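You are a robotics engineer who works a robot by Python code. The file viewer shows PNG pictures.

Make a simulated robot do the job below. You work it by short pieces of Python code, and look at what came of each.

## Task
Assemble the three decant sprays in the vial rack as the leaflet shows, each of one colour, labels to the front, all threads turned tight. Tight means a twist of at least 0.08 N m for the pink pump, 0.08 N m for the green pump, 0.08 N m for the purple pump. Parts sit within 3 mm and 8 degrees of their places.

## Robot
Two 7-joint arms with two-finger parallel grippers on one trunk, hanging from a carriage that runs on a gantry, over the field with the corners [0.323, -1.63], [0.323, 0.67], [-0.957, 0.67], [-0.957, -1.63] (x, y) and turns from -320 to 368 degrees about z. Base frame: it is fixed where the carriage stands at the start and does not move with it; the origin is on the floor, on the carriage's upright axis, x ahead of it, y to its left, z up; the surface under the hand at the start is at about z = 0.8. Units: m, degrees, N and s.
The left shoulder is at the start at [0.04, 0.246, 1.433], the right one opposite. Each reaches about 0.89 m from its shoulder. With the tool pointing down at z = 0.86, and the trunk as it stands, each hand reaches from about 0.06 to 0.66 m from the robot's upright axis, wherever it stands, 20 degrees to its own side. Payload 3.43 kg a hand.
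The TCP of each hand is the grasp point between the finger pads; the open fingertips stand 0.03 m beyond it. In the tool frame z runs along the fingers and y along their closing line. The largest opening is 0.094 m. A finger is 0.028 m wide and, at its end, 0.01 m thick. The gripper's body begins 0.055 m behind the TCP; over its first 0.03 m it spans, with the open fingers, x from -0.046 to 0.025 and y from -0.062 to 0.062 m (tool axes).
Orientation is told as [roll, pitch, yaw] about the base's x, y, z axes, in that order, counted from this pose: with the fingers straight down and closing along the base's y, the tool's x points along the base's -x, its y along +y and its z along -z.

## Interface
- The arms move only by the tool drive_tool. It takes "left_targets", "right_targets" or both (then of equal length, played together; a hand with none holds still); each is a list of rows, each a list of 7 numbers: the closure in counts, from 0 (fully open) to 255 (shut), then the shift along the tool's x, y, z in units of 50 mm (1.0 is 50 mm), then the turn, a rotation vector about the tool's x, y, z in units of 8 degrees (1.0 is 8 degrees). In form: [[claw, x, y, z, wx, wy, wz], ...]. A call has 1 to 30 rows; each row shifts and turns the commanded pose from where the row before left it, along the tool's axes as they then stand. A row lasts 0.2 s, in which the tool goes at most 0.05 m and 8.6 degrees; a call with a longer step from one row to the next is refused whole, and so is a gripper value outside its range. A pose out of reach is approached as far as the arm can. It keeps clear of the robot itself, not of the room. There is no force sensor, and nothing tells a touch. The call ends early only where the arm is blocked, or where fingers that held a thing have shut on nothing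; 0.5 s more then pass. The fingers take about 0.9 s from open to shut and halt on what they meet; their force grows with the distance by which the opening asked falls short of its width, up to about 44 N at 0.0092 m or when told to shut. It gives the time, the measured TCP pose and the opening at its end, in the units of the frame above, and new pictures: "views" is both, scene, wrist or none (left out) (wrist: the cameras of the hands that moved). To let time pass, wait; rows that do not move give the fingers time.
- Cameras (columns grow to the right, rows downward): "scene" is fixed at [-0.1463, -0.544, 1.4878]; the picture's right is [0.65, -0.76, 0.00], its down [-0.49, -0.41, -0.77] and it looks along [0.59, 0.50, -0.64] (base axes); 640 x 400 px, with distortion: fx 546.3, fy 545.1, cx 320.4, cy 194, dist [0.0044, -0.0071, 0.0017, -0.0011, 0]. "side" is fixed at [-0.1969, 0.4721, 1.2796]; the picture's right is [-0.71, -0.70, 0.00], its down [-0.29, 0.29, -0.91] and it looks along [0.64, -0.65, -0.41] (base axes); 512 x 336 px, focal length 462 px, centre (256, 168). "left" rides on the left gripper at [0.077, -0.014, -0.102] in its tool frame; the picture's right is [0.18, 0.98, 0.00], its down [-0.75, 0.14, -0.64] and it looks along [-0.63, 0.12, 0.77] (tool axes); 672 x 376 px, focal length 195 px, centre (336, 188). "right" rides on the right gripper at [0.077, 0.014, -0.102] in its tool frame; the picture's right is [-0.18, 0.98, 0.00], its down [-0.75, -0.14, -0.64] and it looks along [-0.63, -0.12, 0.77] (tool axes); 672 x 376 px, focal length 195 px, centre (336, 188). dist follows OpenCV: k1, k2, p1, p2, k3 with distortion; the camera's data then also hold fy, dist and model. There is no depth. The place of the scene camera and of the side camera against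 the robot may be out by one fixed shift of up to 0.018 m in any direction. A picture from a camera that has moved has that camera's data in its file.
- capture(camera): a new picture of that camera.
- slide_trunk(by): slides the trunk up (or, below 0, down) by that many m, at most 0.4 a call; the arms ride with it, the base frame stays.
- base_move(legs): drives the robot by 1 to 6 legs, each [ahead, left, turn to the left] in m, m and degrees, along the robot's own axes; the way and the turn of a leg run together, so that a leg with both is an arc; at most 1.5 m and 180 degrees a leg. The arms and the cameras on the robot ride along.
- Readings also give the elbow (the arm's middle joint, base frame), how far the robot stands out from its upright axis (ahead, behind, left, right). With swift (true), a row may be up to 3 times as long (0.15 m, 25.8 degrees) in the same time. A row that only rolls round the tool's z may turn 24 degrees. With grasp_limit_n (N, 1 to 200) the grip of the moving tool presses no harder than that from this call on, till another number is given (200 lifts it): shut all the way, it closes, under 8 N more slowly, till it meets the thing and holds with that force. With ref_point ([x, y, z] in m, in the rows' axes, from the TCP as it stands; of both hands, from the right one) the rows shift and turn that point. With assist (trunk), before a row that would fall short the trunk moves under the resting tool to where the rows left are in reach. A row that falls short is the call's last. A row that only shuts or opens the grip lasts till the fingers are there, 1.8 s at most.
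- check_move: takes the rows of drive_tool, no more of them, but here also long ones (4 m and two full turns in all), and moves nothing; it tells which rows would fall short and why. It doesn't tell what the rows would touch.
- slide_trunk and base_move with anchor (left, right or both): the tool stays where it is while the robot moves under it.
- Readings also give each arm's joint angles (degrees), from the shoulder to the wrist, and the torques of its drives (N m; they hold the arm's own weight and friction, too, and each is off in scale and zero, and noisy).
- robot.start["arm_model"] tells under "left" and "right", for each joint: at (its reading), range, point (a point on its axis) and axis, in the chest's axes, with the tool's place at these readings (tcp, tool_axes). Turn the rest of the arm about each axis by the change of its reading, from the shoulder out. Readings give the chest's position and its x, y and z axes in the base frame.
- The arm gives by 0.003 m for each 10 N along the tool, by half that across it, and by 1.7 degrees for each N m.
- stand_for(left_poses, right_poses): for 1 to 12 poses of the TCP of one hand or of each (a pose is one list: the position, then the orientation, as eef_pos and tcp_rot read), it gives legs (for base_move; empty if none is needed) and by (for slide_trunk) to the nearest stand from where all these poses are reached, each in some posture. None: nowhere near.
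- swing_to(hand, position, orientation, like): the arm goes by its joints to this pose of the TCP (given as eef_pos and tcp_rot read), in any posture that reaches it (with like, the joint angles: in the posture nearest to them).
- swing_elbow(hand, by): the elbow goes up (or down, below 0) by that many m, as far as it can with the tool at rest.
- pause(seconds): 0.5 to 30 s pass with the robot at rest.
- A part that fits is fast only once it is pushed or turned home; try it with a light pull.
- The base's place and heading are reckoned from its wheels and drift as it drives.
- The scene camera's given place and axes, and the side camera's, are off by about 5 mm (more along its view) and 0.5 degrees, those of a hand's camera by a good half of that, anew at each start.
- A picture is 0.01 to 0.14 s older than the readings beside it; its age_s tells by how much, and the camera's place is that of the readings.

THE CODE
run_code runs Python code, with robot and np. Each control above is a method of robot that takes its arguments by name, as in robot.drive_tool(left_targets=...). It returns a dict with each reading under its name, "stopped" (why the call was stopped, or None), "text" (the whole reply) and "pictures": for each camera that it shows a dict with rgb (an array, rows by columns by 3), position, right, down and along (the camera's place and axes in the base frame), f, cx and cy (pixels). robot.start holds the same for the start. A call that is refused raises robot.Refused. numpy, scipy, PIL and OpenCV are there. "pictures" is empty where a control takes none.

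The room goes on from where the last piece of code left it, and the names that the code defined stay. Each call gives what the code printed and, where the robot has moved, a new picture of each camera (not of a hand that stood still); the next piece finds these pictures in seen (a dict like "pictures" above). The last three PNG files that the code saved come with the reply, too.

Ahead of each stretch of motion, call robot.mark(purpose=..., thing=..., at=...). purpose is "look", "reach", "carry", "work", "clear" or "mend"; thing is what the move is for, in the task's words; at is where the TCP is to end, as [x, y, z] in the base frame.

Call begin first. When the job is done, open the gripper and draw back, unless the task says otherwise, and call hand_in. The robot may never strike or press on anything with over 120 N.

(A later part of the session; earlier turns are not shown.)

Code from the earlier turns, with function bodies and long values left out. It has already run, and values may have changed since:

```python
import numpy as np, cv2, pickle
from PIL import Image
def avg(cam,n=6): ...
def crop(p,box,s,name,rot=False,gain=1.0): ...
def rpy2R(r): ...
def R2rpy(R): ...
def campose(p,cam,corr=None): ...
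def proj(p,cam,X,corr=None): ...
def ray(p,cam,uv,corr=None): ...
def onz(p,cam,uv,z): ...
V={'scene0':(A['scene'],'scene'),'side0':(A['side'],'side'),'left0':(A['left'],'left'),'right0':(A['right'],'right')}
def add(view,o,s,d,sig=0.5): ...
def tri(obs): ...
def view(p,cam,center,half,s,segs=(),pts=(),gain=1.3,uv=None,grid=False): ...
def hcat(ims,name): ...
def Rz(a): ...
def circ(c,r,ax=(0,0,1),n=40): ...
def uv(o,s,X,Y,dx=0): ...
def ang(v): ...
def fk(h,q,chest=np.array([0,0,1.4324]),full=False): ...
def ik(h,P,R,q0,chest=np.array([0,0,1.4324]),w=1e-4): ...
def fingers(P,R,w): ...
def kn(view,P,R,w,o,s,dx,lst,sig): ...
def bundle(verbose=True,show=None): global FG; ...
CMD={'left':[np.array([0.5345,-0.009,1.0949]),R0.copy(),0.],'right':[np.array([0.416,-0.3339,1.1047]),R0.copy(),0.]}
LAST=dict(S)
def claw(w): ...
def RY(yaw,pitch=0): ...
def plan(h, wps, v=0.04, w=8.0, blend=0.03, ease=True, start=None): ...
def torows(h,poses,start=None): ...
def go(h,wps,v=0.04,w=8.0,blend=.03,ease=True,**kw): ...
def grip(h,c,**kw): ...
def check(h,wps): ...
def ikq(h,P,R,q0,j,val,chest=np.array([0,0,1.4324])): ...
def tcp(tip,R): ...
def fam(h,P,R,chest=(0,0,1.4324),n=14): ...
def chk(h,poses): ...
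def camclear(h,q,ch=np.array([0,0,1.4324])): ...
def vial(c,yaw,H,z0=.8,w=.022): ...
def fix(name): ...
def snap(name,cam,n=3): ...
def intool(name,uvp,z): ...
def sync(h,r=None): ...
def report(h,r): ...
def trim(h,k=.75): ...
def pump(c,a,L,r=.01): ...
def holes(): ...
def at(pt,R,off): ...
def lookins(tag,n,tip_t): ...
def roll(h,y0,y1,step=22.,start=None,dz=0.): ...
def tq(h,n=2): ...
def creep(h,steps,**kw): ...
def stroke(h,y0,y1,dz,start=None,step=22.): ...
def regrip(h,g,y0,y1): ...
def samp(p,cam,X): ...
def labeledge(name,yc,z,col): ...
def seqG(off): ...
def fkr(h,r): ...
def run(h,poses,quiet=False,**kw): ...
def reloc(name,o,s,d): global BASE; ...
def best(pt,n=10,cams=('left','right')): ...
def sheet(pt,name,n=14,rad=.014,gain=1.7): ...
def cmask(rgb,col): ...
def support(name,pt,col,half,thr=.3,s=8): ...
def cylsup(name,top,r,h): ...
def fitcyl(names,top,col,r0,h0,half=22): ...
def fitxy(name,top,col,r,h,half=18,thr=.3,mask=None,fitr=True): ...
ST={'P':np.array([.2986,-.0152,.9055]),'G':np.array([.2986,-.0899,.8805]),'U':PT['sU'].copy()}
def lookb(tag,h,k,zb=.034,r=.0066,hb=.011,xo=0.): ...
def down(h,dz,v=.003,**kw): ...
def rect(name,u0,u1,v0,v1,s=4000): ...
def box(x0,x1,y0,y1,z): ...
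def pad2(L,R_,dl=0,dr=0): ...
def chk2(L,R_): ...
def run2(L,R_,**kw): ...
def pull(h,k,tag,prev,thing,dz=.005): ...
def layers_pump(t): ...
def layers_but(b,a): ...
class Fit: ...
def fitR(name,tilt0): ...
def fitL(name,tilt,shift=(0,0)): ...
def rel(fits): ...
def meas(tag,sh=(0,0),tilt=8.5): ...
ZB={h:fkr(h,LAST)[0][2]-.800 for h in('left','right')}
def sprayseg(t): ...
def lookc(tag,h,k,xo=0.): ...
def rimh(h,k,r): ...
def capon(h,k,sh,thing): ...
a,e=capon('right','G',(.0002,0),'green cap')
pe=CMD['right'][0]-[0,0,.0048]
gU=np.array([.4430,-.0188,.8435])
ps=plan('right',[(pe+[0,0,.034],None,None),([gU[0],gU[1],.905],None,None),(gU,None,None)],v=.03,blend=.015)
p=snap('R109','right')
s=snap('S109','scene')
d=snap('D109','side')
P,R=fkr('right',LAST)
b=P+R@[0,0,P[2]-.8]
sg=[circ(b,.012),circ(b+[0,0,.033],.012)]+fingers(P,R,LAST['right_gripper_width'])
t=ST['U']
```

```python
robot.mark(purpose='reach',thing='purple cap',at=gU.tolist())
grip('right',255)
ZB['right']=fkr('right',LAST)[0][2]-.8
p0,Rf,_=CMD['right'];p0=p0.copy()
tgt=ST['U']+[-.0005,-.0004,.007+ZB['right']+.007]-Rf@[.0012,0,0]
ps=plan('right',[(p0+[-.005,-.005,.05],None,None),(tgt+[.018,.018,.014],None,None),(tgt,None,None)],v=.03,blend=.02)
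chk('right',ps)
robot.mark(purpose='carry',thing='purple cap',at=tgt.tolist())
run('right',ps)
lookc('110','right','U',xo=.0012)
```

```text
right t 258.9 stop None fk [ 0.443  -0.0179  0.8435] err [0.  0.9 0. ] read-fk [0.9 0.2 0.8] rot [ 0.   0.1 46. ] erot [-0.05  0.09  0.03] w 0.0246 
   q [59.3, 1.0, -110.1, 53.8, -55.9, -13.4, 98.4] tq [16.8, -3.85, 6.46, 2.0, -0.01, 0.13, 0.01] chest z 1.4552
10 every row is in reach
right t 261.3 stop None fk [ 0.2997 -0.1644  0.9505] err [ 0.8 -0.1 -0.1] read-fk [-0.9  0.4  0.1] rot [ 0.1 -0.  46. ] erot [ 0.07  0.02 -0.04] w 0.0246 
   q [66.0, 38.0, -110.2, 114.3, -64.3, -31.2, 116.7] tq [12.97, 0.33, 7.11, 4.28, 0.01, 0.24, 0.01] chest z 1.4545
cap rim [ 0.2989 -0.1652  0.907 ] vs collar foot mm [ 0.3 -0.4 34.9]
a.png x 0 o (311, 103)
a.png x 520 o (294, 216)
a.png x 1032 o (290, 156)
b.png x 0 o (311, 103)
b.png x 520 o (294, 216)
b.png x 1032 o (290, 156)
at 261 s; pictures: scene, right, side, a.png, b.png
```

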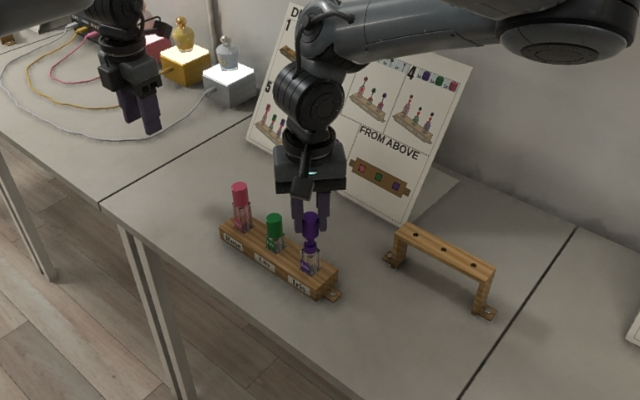

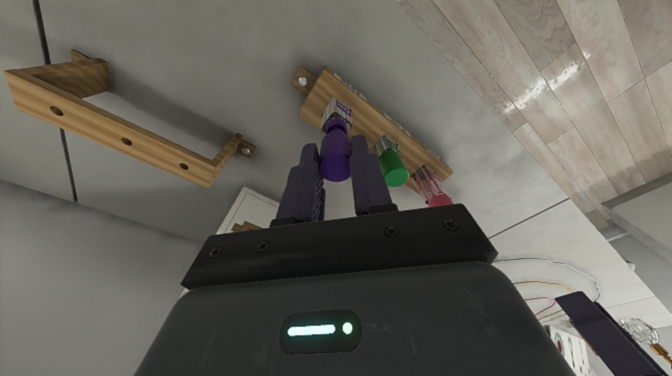

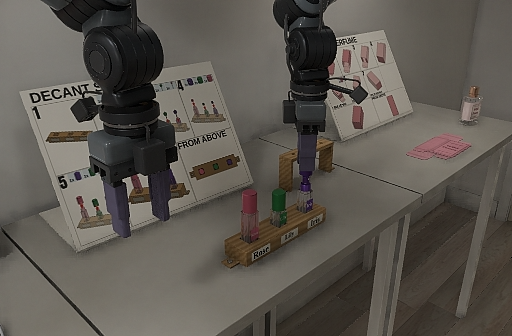

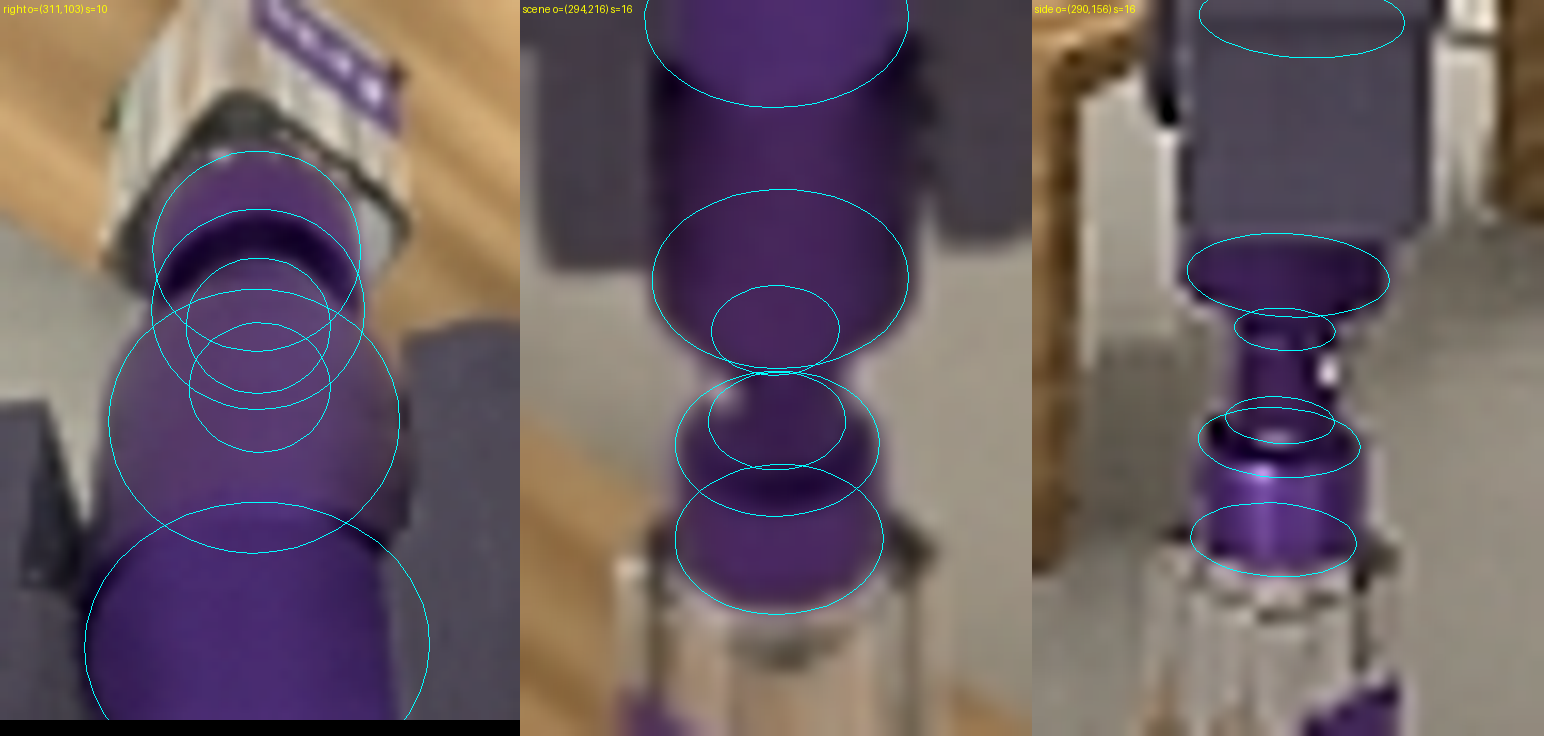

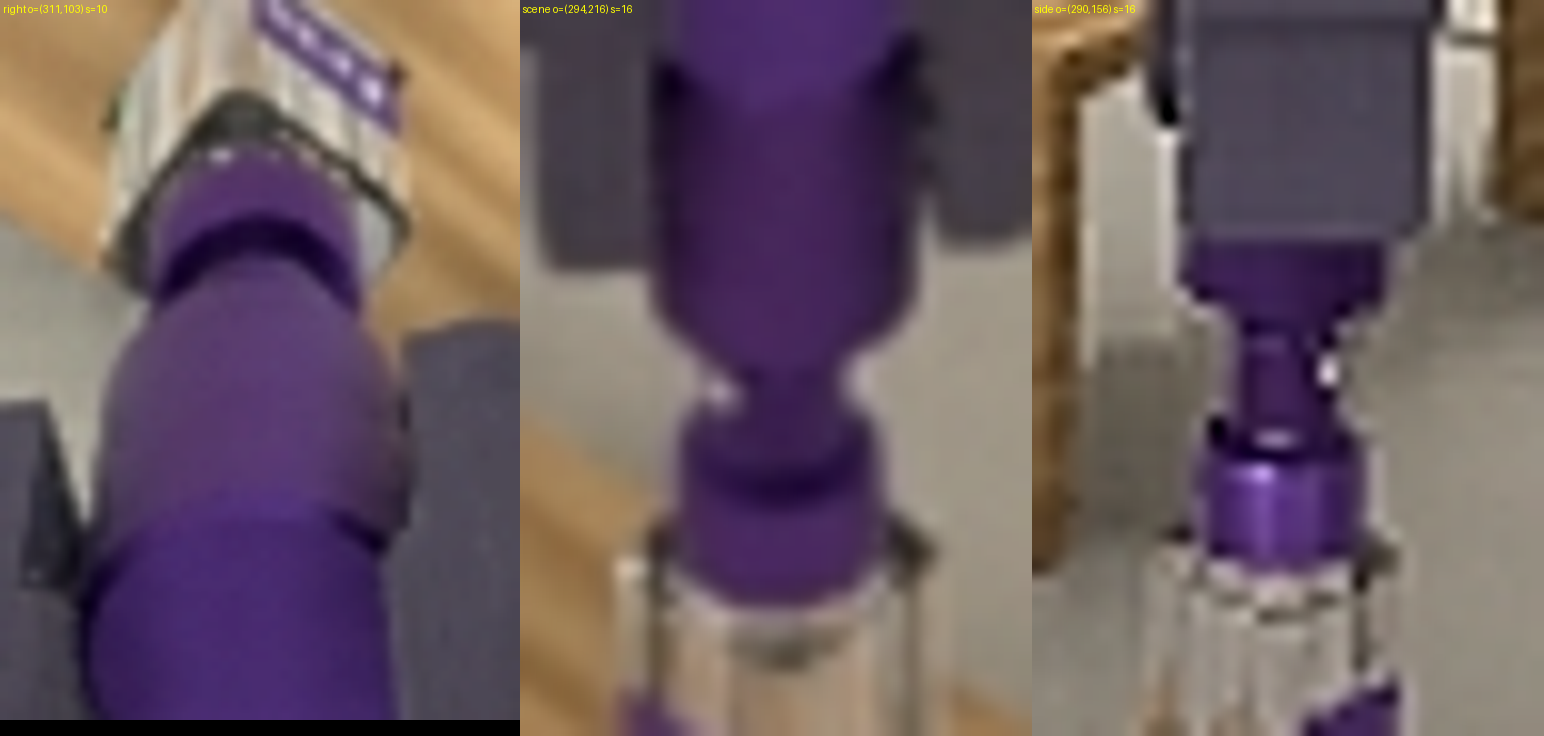

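```python
pe=CMD['right'][0]+[-.0006,.0002,-.0195]
robot.mark(purpose='carry',thing='purple cap',at=pe.tolist())
go('right',[(pe,None,None)],v=.008)
snap('S111','scene');snap('D111','side')
a,e=capon('right','U',(0,0),'purple cap')
if a<.004:
    r=down('right',.0055,v=.0025);print(rimh('right','U',r))
lookc('112','right','U',xo=.0012)
if a<.004: zs=pull('right','U','113','112','purple cap')
```

```text
right t 262.4 stop None fk [ 0.2985 -0.1637  0.9303] err [ 0.2  0.4 -0.8] read-fk [0.5 0.4 1.3] rot [ 0.1  0.1 45.9] erot [ 0.04  0.14 -0.08] w 0.0246 
   q [63.8, 37.2, -110.8, 111.2, -61.6, -32.1, 113.9] tq [12.89, 1.31, 6.96, 4.5, 0.03, 0.08, -0.02] chest z 1.4545
right t 263.3 stop None fk [ 0.2993 -0.1651  0.9257] err [ 1.  -1.  -0.4] read-fk [-0.4  0.6  0.9] rot [-0.1  0.1 45.9] erot [-0.14  0.06 -0.13] w 0.0246 
   q [63.4, 37.1, -111.0, 110.4, -61.0, -32.3, 113.2] tq [12.38, 0.87, 6.94, 4.51, 0.09, 0.07, -0.03] chest z 1.4545
rim 0.010055910928988943 give -0.00044411593962023765
right t 264.2 stop None fk [ 0.2991 -0.1642  0.9172] err [ 0.8 -0.1  1.6] read-fk [0.5 0.4 0.7] rot [-0.   0.1 45.9] erot [-0.08  0.05 -0.11] w 0.0246 
   q [62.4, 36.7, -111.1, 109.0, -59.8, -32.6, 111.9] tq [10.66, 1.36, 5.69, 2.75, 0.37, 0.11, -0.02] chest z 1.4547
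rim 0.0016365694397101338 give 0.0016366405587963095
right t 265.1 stop None fk [ 0.2997 -0.1635  0.9153] err [1.4 0.6 5.2] read-fk [0.6 0.7 1.4] rot [ 0.1  0.  46.1] erot [0.06 0.09 0.07] w 0.0247 
   q [62.2, 36.6, -111.1, 108.6, -59.4, -32.5, 111.3] tq [9.3, 2.01, 3.97, 1.46, 0.42, -0.25, -0.02] chest z 1.4546
(np.float64(-0.0002750909412674307), np.float64(0.0052249675172234555))
cap rim [ 0.2988 -0.1643  0.8718] vs collar foot mm [ 0.2  0.4 -0.3]
a.png x 0 o (310, 113)
a.png x 520 o (294, 224)
a.png x 1032 o (289, 164)
b.png x 0 o (310, 113)
b.png x 520 o (294, 224)
b.png x 1032 o (289, 164)
right t 266.0 stop None fk [ 0.2988 -0.1636  0.92  ] err [ 0.5  0.5 -0.4] read-fk [ 2.1 -1.2  0.4] rot [ 0.1  0.  46. ] erot [ 0.05  0.05 -0.02] w 0.0246 
   q [62.5, 36.9, -110.8, 109.5, -60.2, -32.6, 112.1] tq [12.96, 0.85, 6.96, 4.54, -0.06, 0.29, 0.0] chest z 1.4544
a.png x 0 o (296, 220)
a.png x 392 o (296, 220)
a.png x 784 o (291, 160)
a.png x 1176 o (291, 160)
at 266 s; pictures: scene, right, side, b.png, a.png
```

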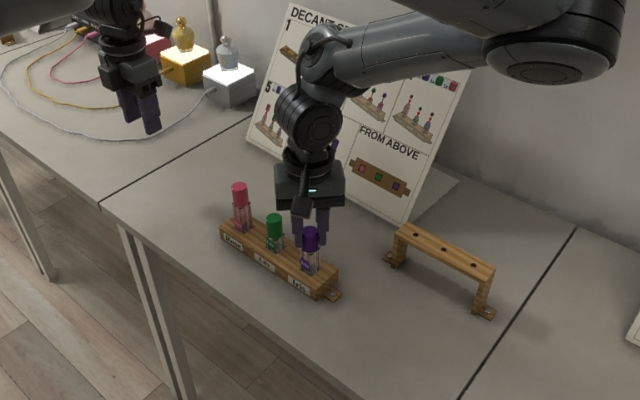

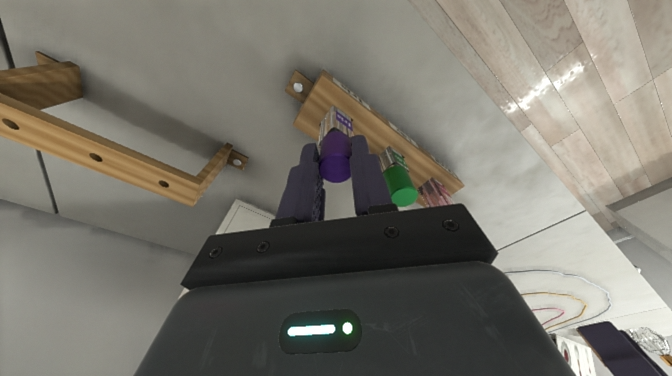

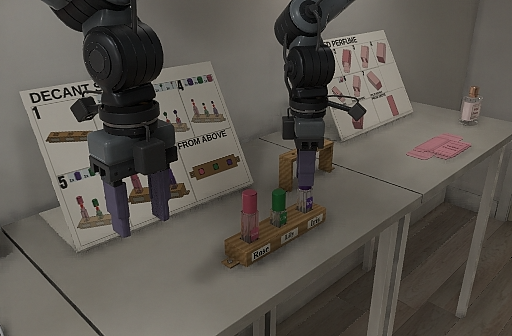

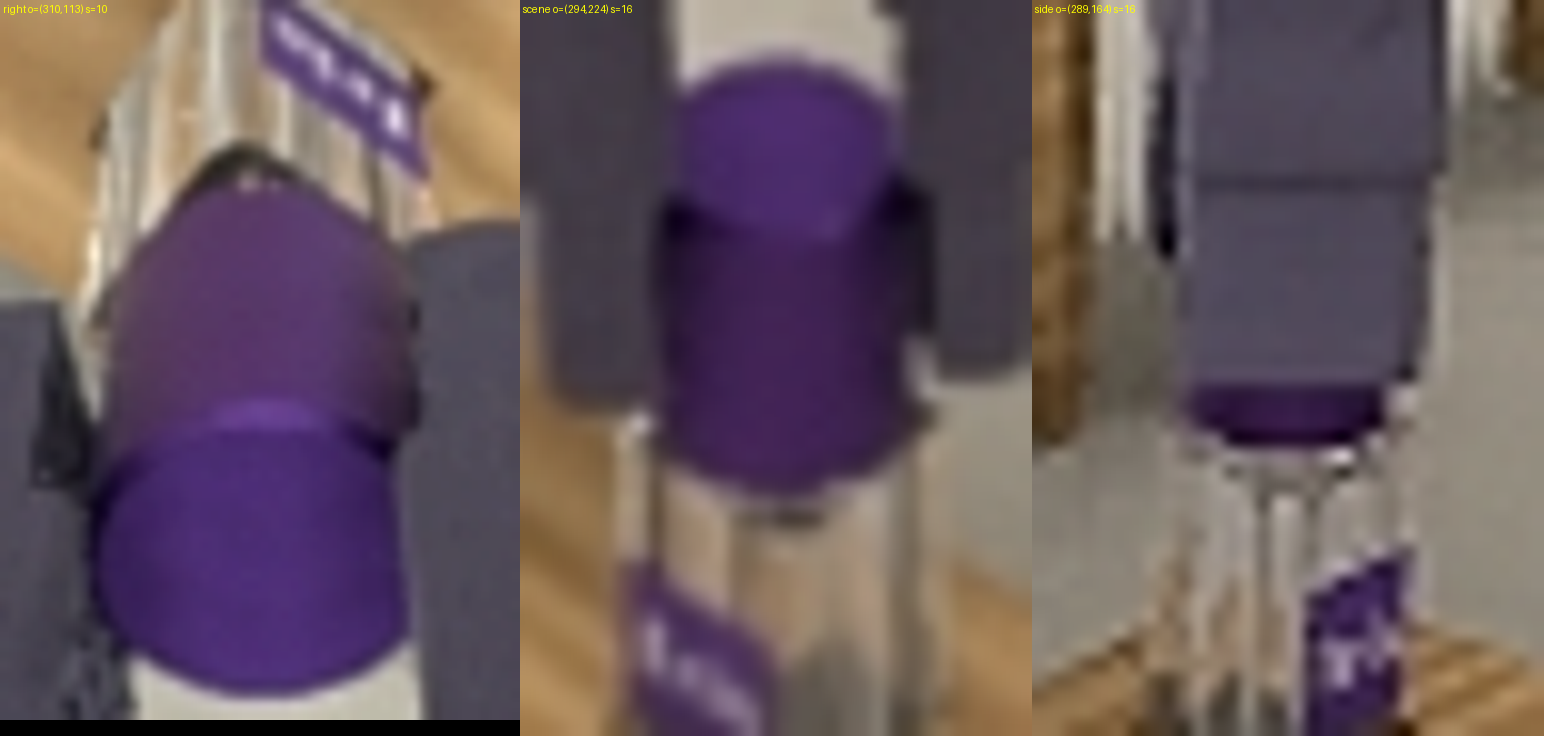

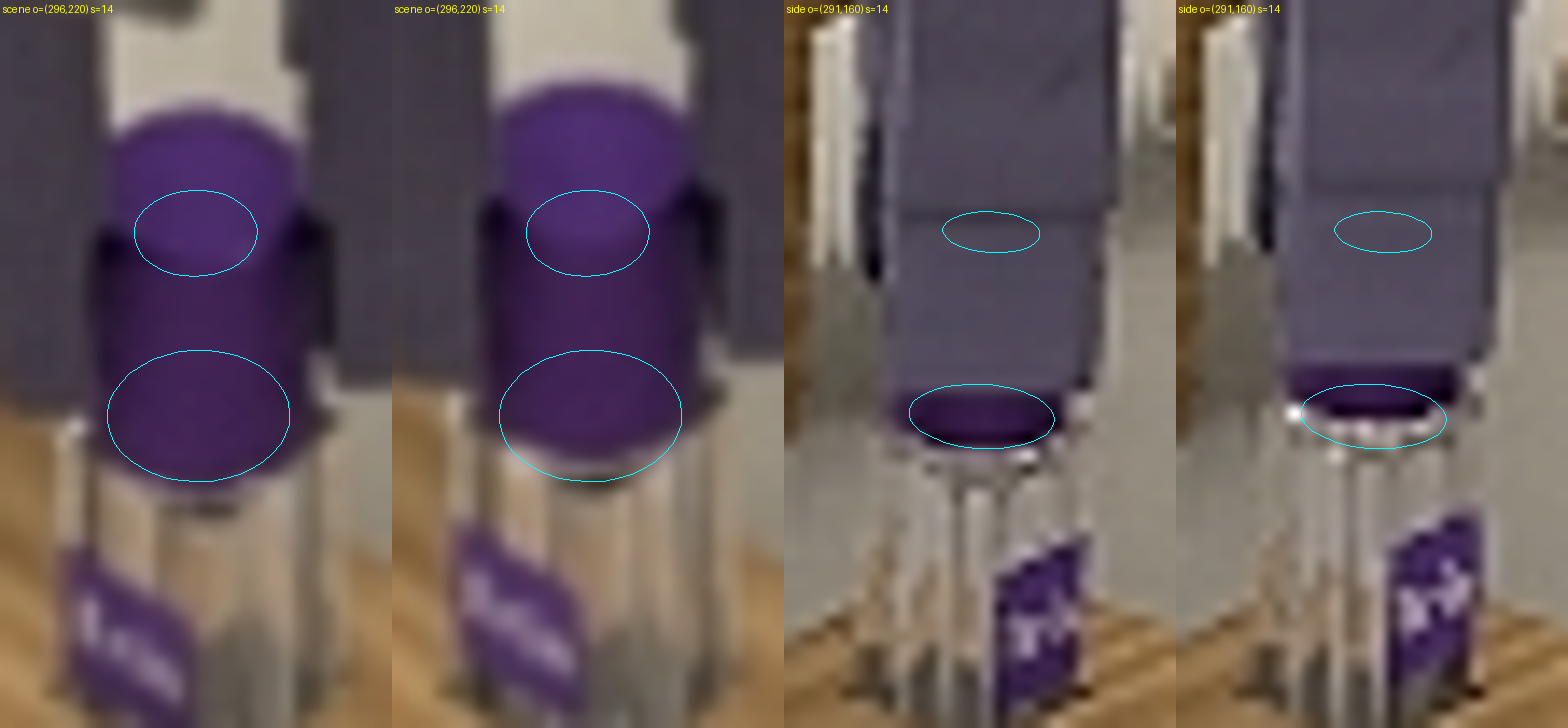

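```python
pe=CMD['right'][0]-[0,0,.0048]
robot.mark(purpose='carry',thing='purple spray',at=pe.tolist())
run('right',plan('right',[(pe,None,None)],v=.003,ease=False))
end=np.array([.31,-.29,1.01])
robot.mark(purpose='clear',thing='purple cap',at=end.tolist())
st=(pe,CMD['right'][1],claw(.04))
ps=[st]+plan('right',[(pe+[0,0,.04],None,None),(end,None,claw(.06))],v=.035,blend=.012,start=st)
chk('right',ps);run('right',ps)
s=snap('S114','scene',6);d=snap('D114','side',6);pl=snap('L114','left');pr=snap('R114','right')
def capseg(k):
    c=np.array([.2986,{'P':-.0148,'G':-.0899,'U':-.165}[k],ST[k][2]-.020]);return [circ(c,.012),circ(c+[0,0,.032],.0115)]
sg=sum([capseg(k) for k in 'PGU'],[])
c=[.2986,-.09,.865]
hcat([view(s,'scene',c,(70,62),6,sg,gain=1.6),view(d,'side',c,(60,50),6,sg,gain=1.6)],'a.png')
hcat([view(s,'scene',c,(70,62),6,gain=1.6),view(d,'side',c,(60,50),6,gain=1.6)],'b.png')
hcat([view(x,cam,ST[k]-[0,0,.01],(12,22),11,capseg(k),gain=1.7) for x,cam in((s,'scene'),(d,'side')) for k in 'PGU'],'c.png')
```

```text
right t 266.6 stop None fk [ 0.2997 -0.1637  0.9157] err [1.4 0.4 0.1] read-fk [0.8 0.1 0.8] rot [ 0. -0. 46.] erot [ 0.01  0.   -0.01] w 0.0246 
   q [62.1, 36.7, -110.9, 108.7, -59.6, -32.7, 111.4] tq [11.79, 0.46, 6.6, 3.79, 0.03, 0.09, 0.07] chest z 1.4545
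8 every row is in reach
right t 269.3 stop None fk [ 0.3104 -0.2901  1.0096] err [ 0.4 -0.1 -0.4] read-fk [-0.   0.6  0.1] rot [ 0.1 -0.1 46. ] erot [ 0.1   0.01 -0.04] w 0.0588 
   q [74.2, 62.6, -109.6, 123.4, -64.6, -24.0, 100.8] tq [10.68, 1.72, 6.96, 3.66, -0.12, 0.1, 0.04] chest z 1.4541
a.png x 0 o (205, 169)
a.png x 840 o (219, 156)
b.png x 0 o (205, 169)
b.png x 840 o (219, 156)
c.png x 0 o (229, 175)
c.png x 264 o (263, 207)
c.png x 528 o (298, 223)
c.png x 792 o (237, 183)
c.png x 1056 o (267, 181)
c.png x 1320 o (293, 163)
at 269 s; pictures: scene, right, side, a.png, b.png, c.png
```

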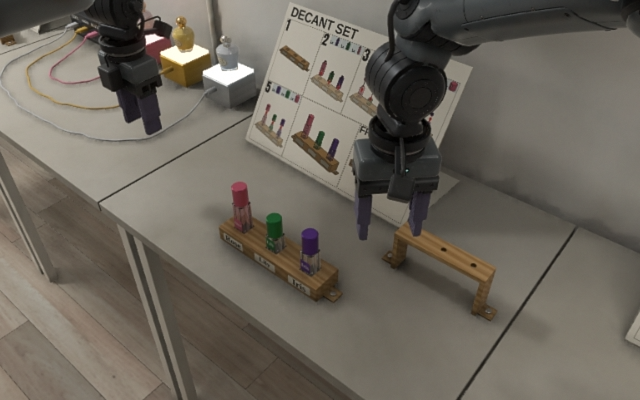

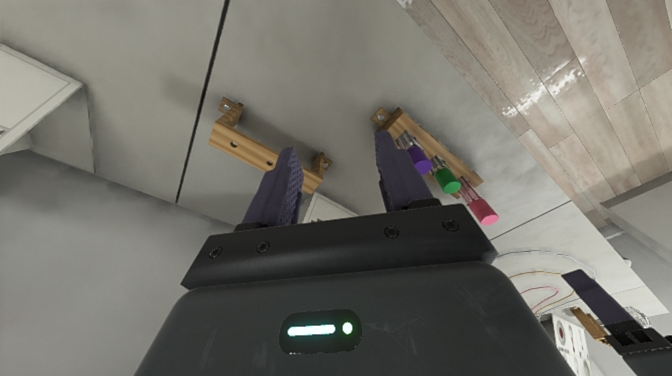

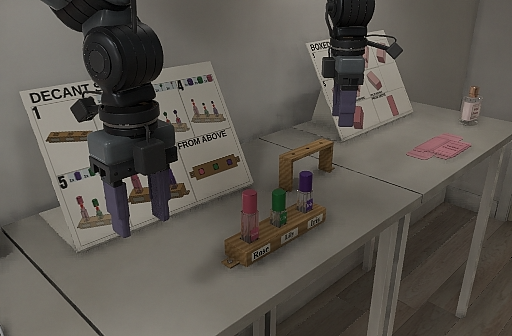

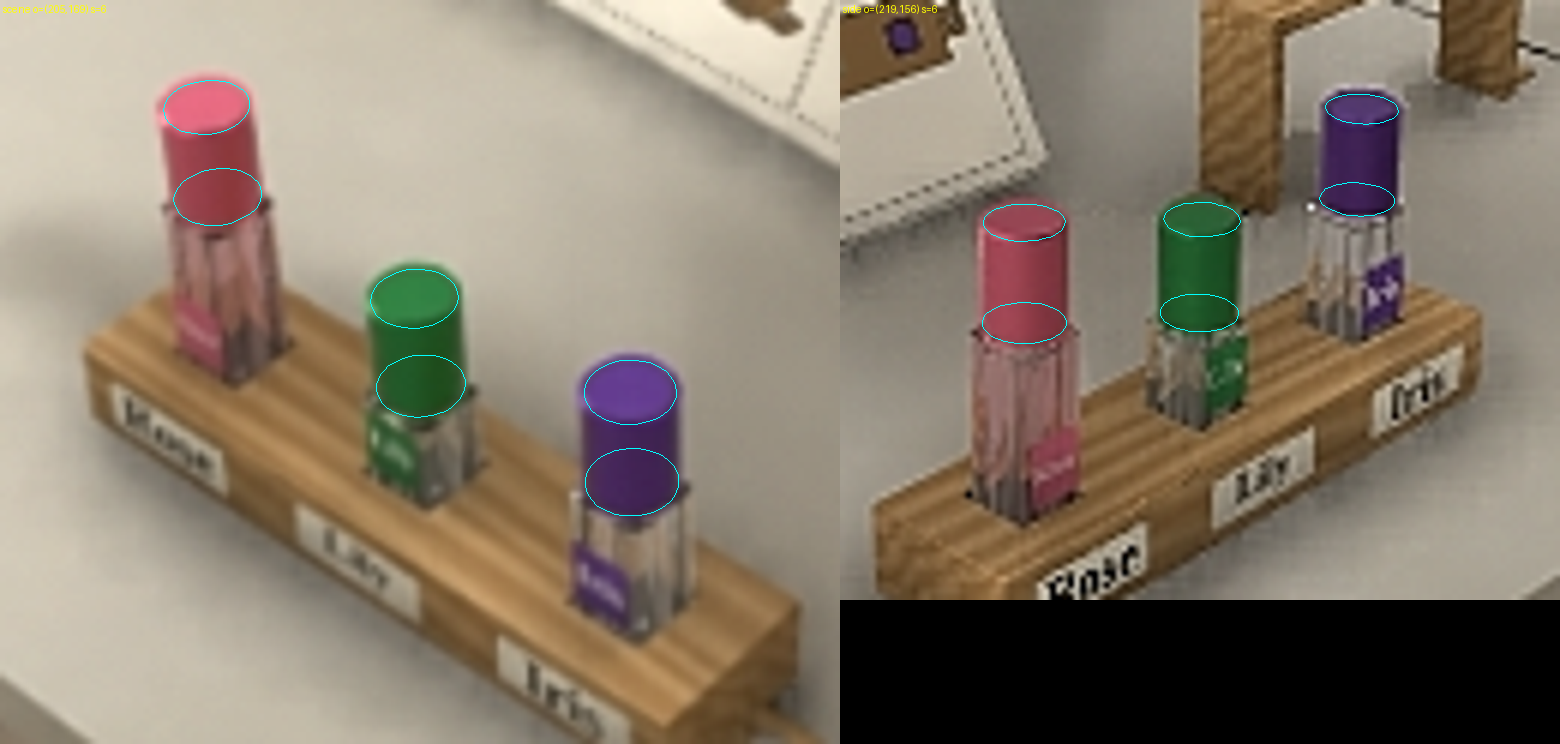

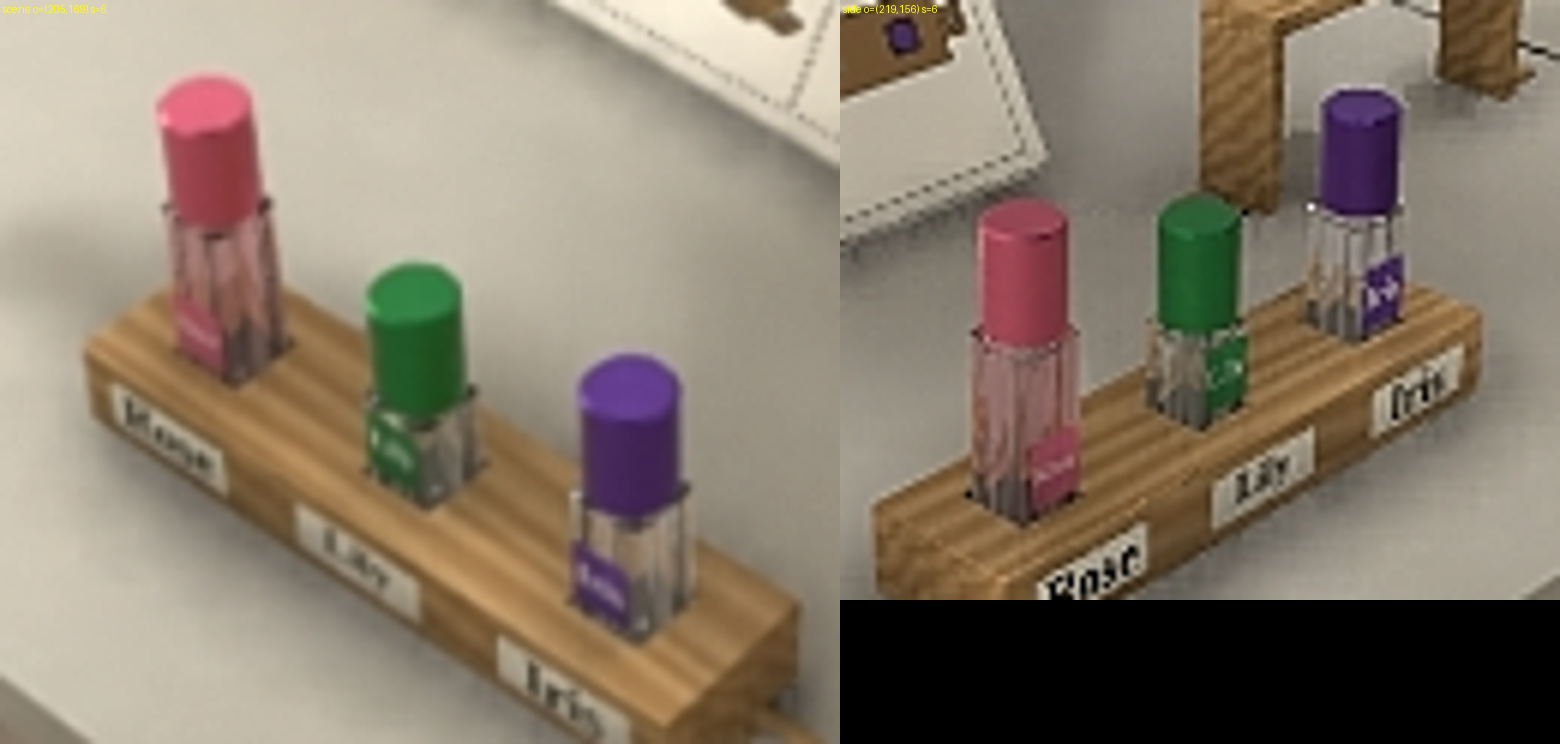

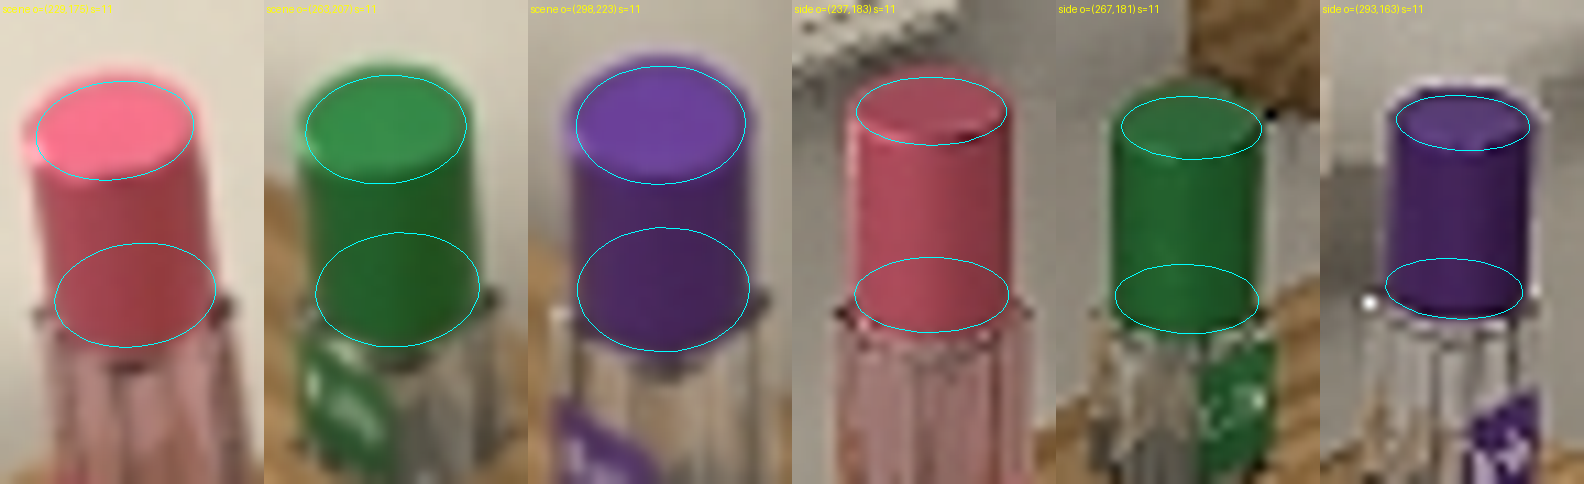

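```python
ks=[k for k in V if V[k][1]=='scene'][0];kd=[k for k in V if V[k][1]=='side'][0];print(ks,kd)
I=lambda p:Image.fromarray(np.clip(p['rgb']*1.4,0,255).astype(np.uint8))
hcat([I(V[ks][0]),I(s)],'a.png');hcat([I(V[kd][0]),I(d)],'b.png')
```

```text
scene0 side0
a.png x 0 o None
a.png x 640 o None
b.png x 0 o None
b.png x 512 o None
at 269 s; pictures: a.png, b.png
```

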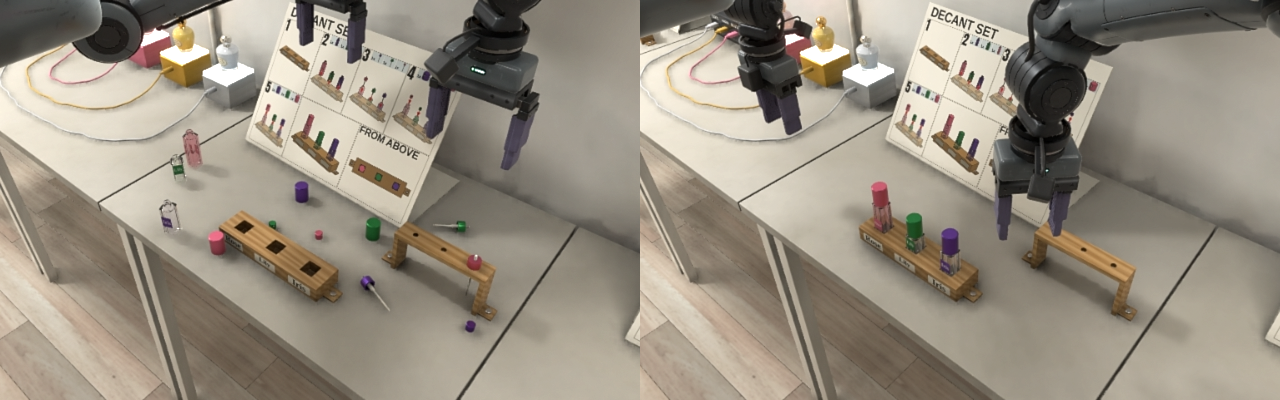

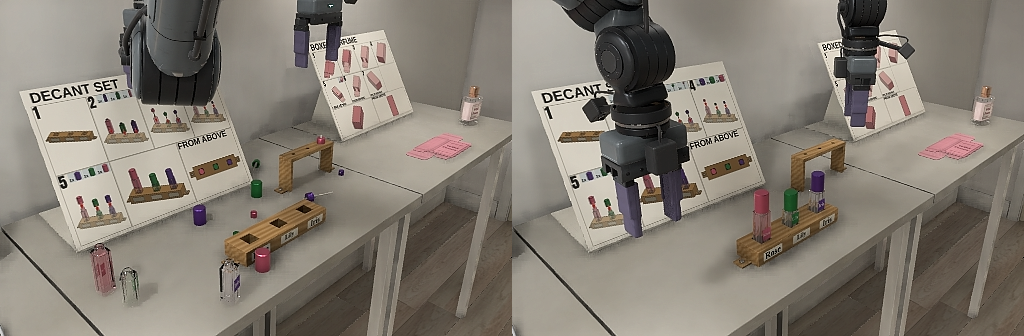

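Request:
hand_in()

```text
Handed in.
```

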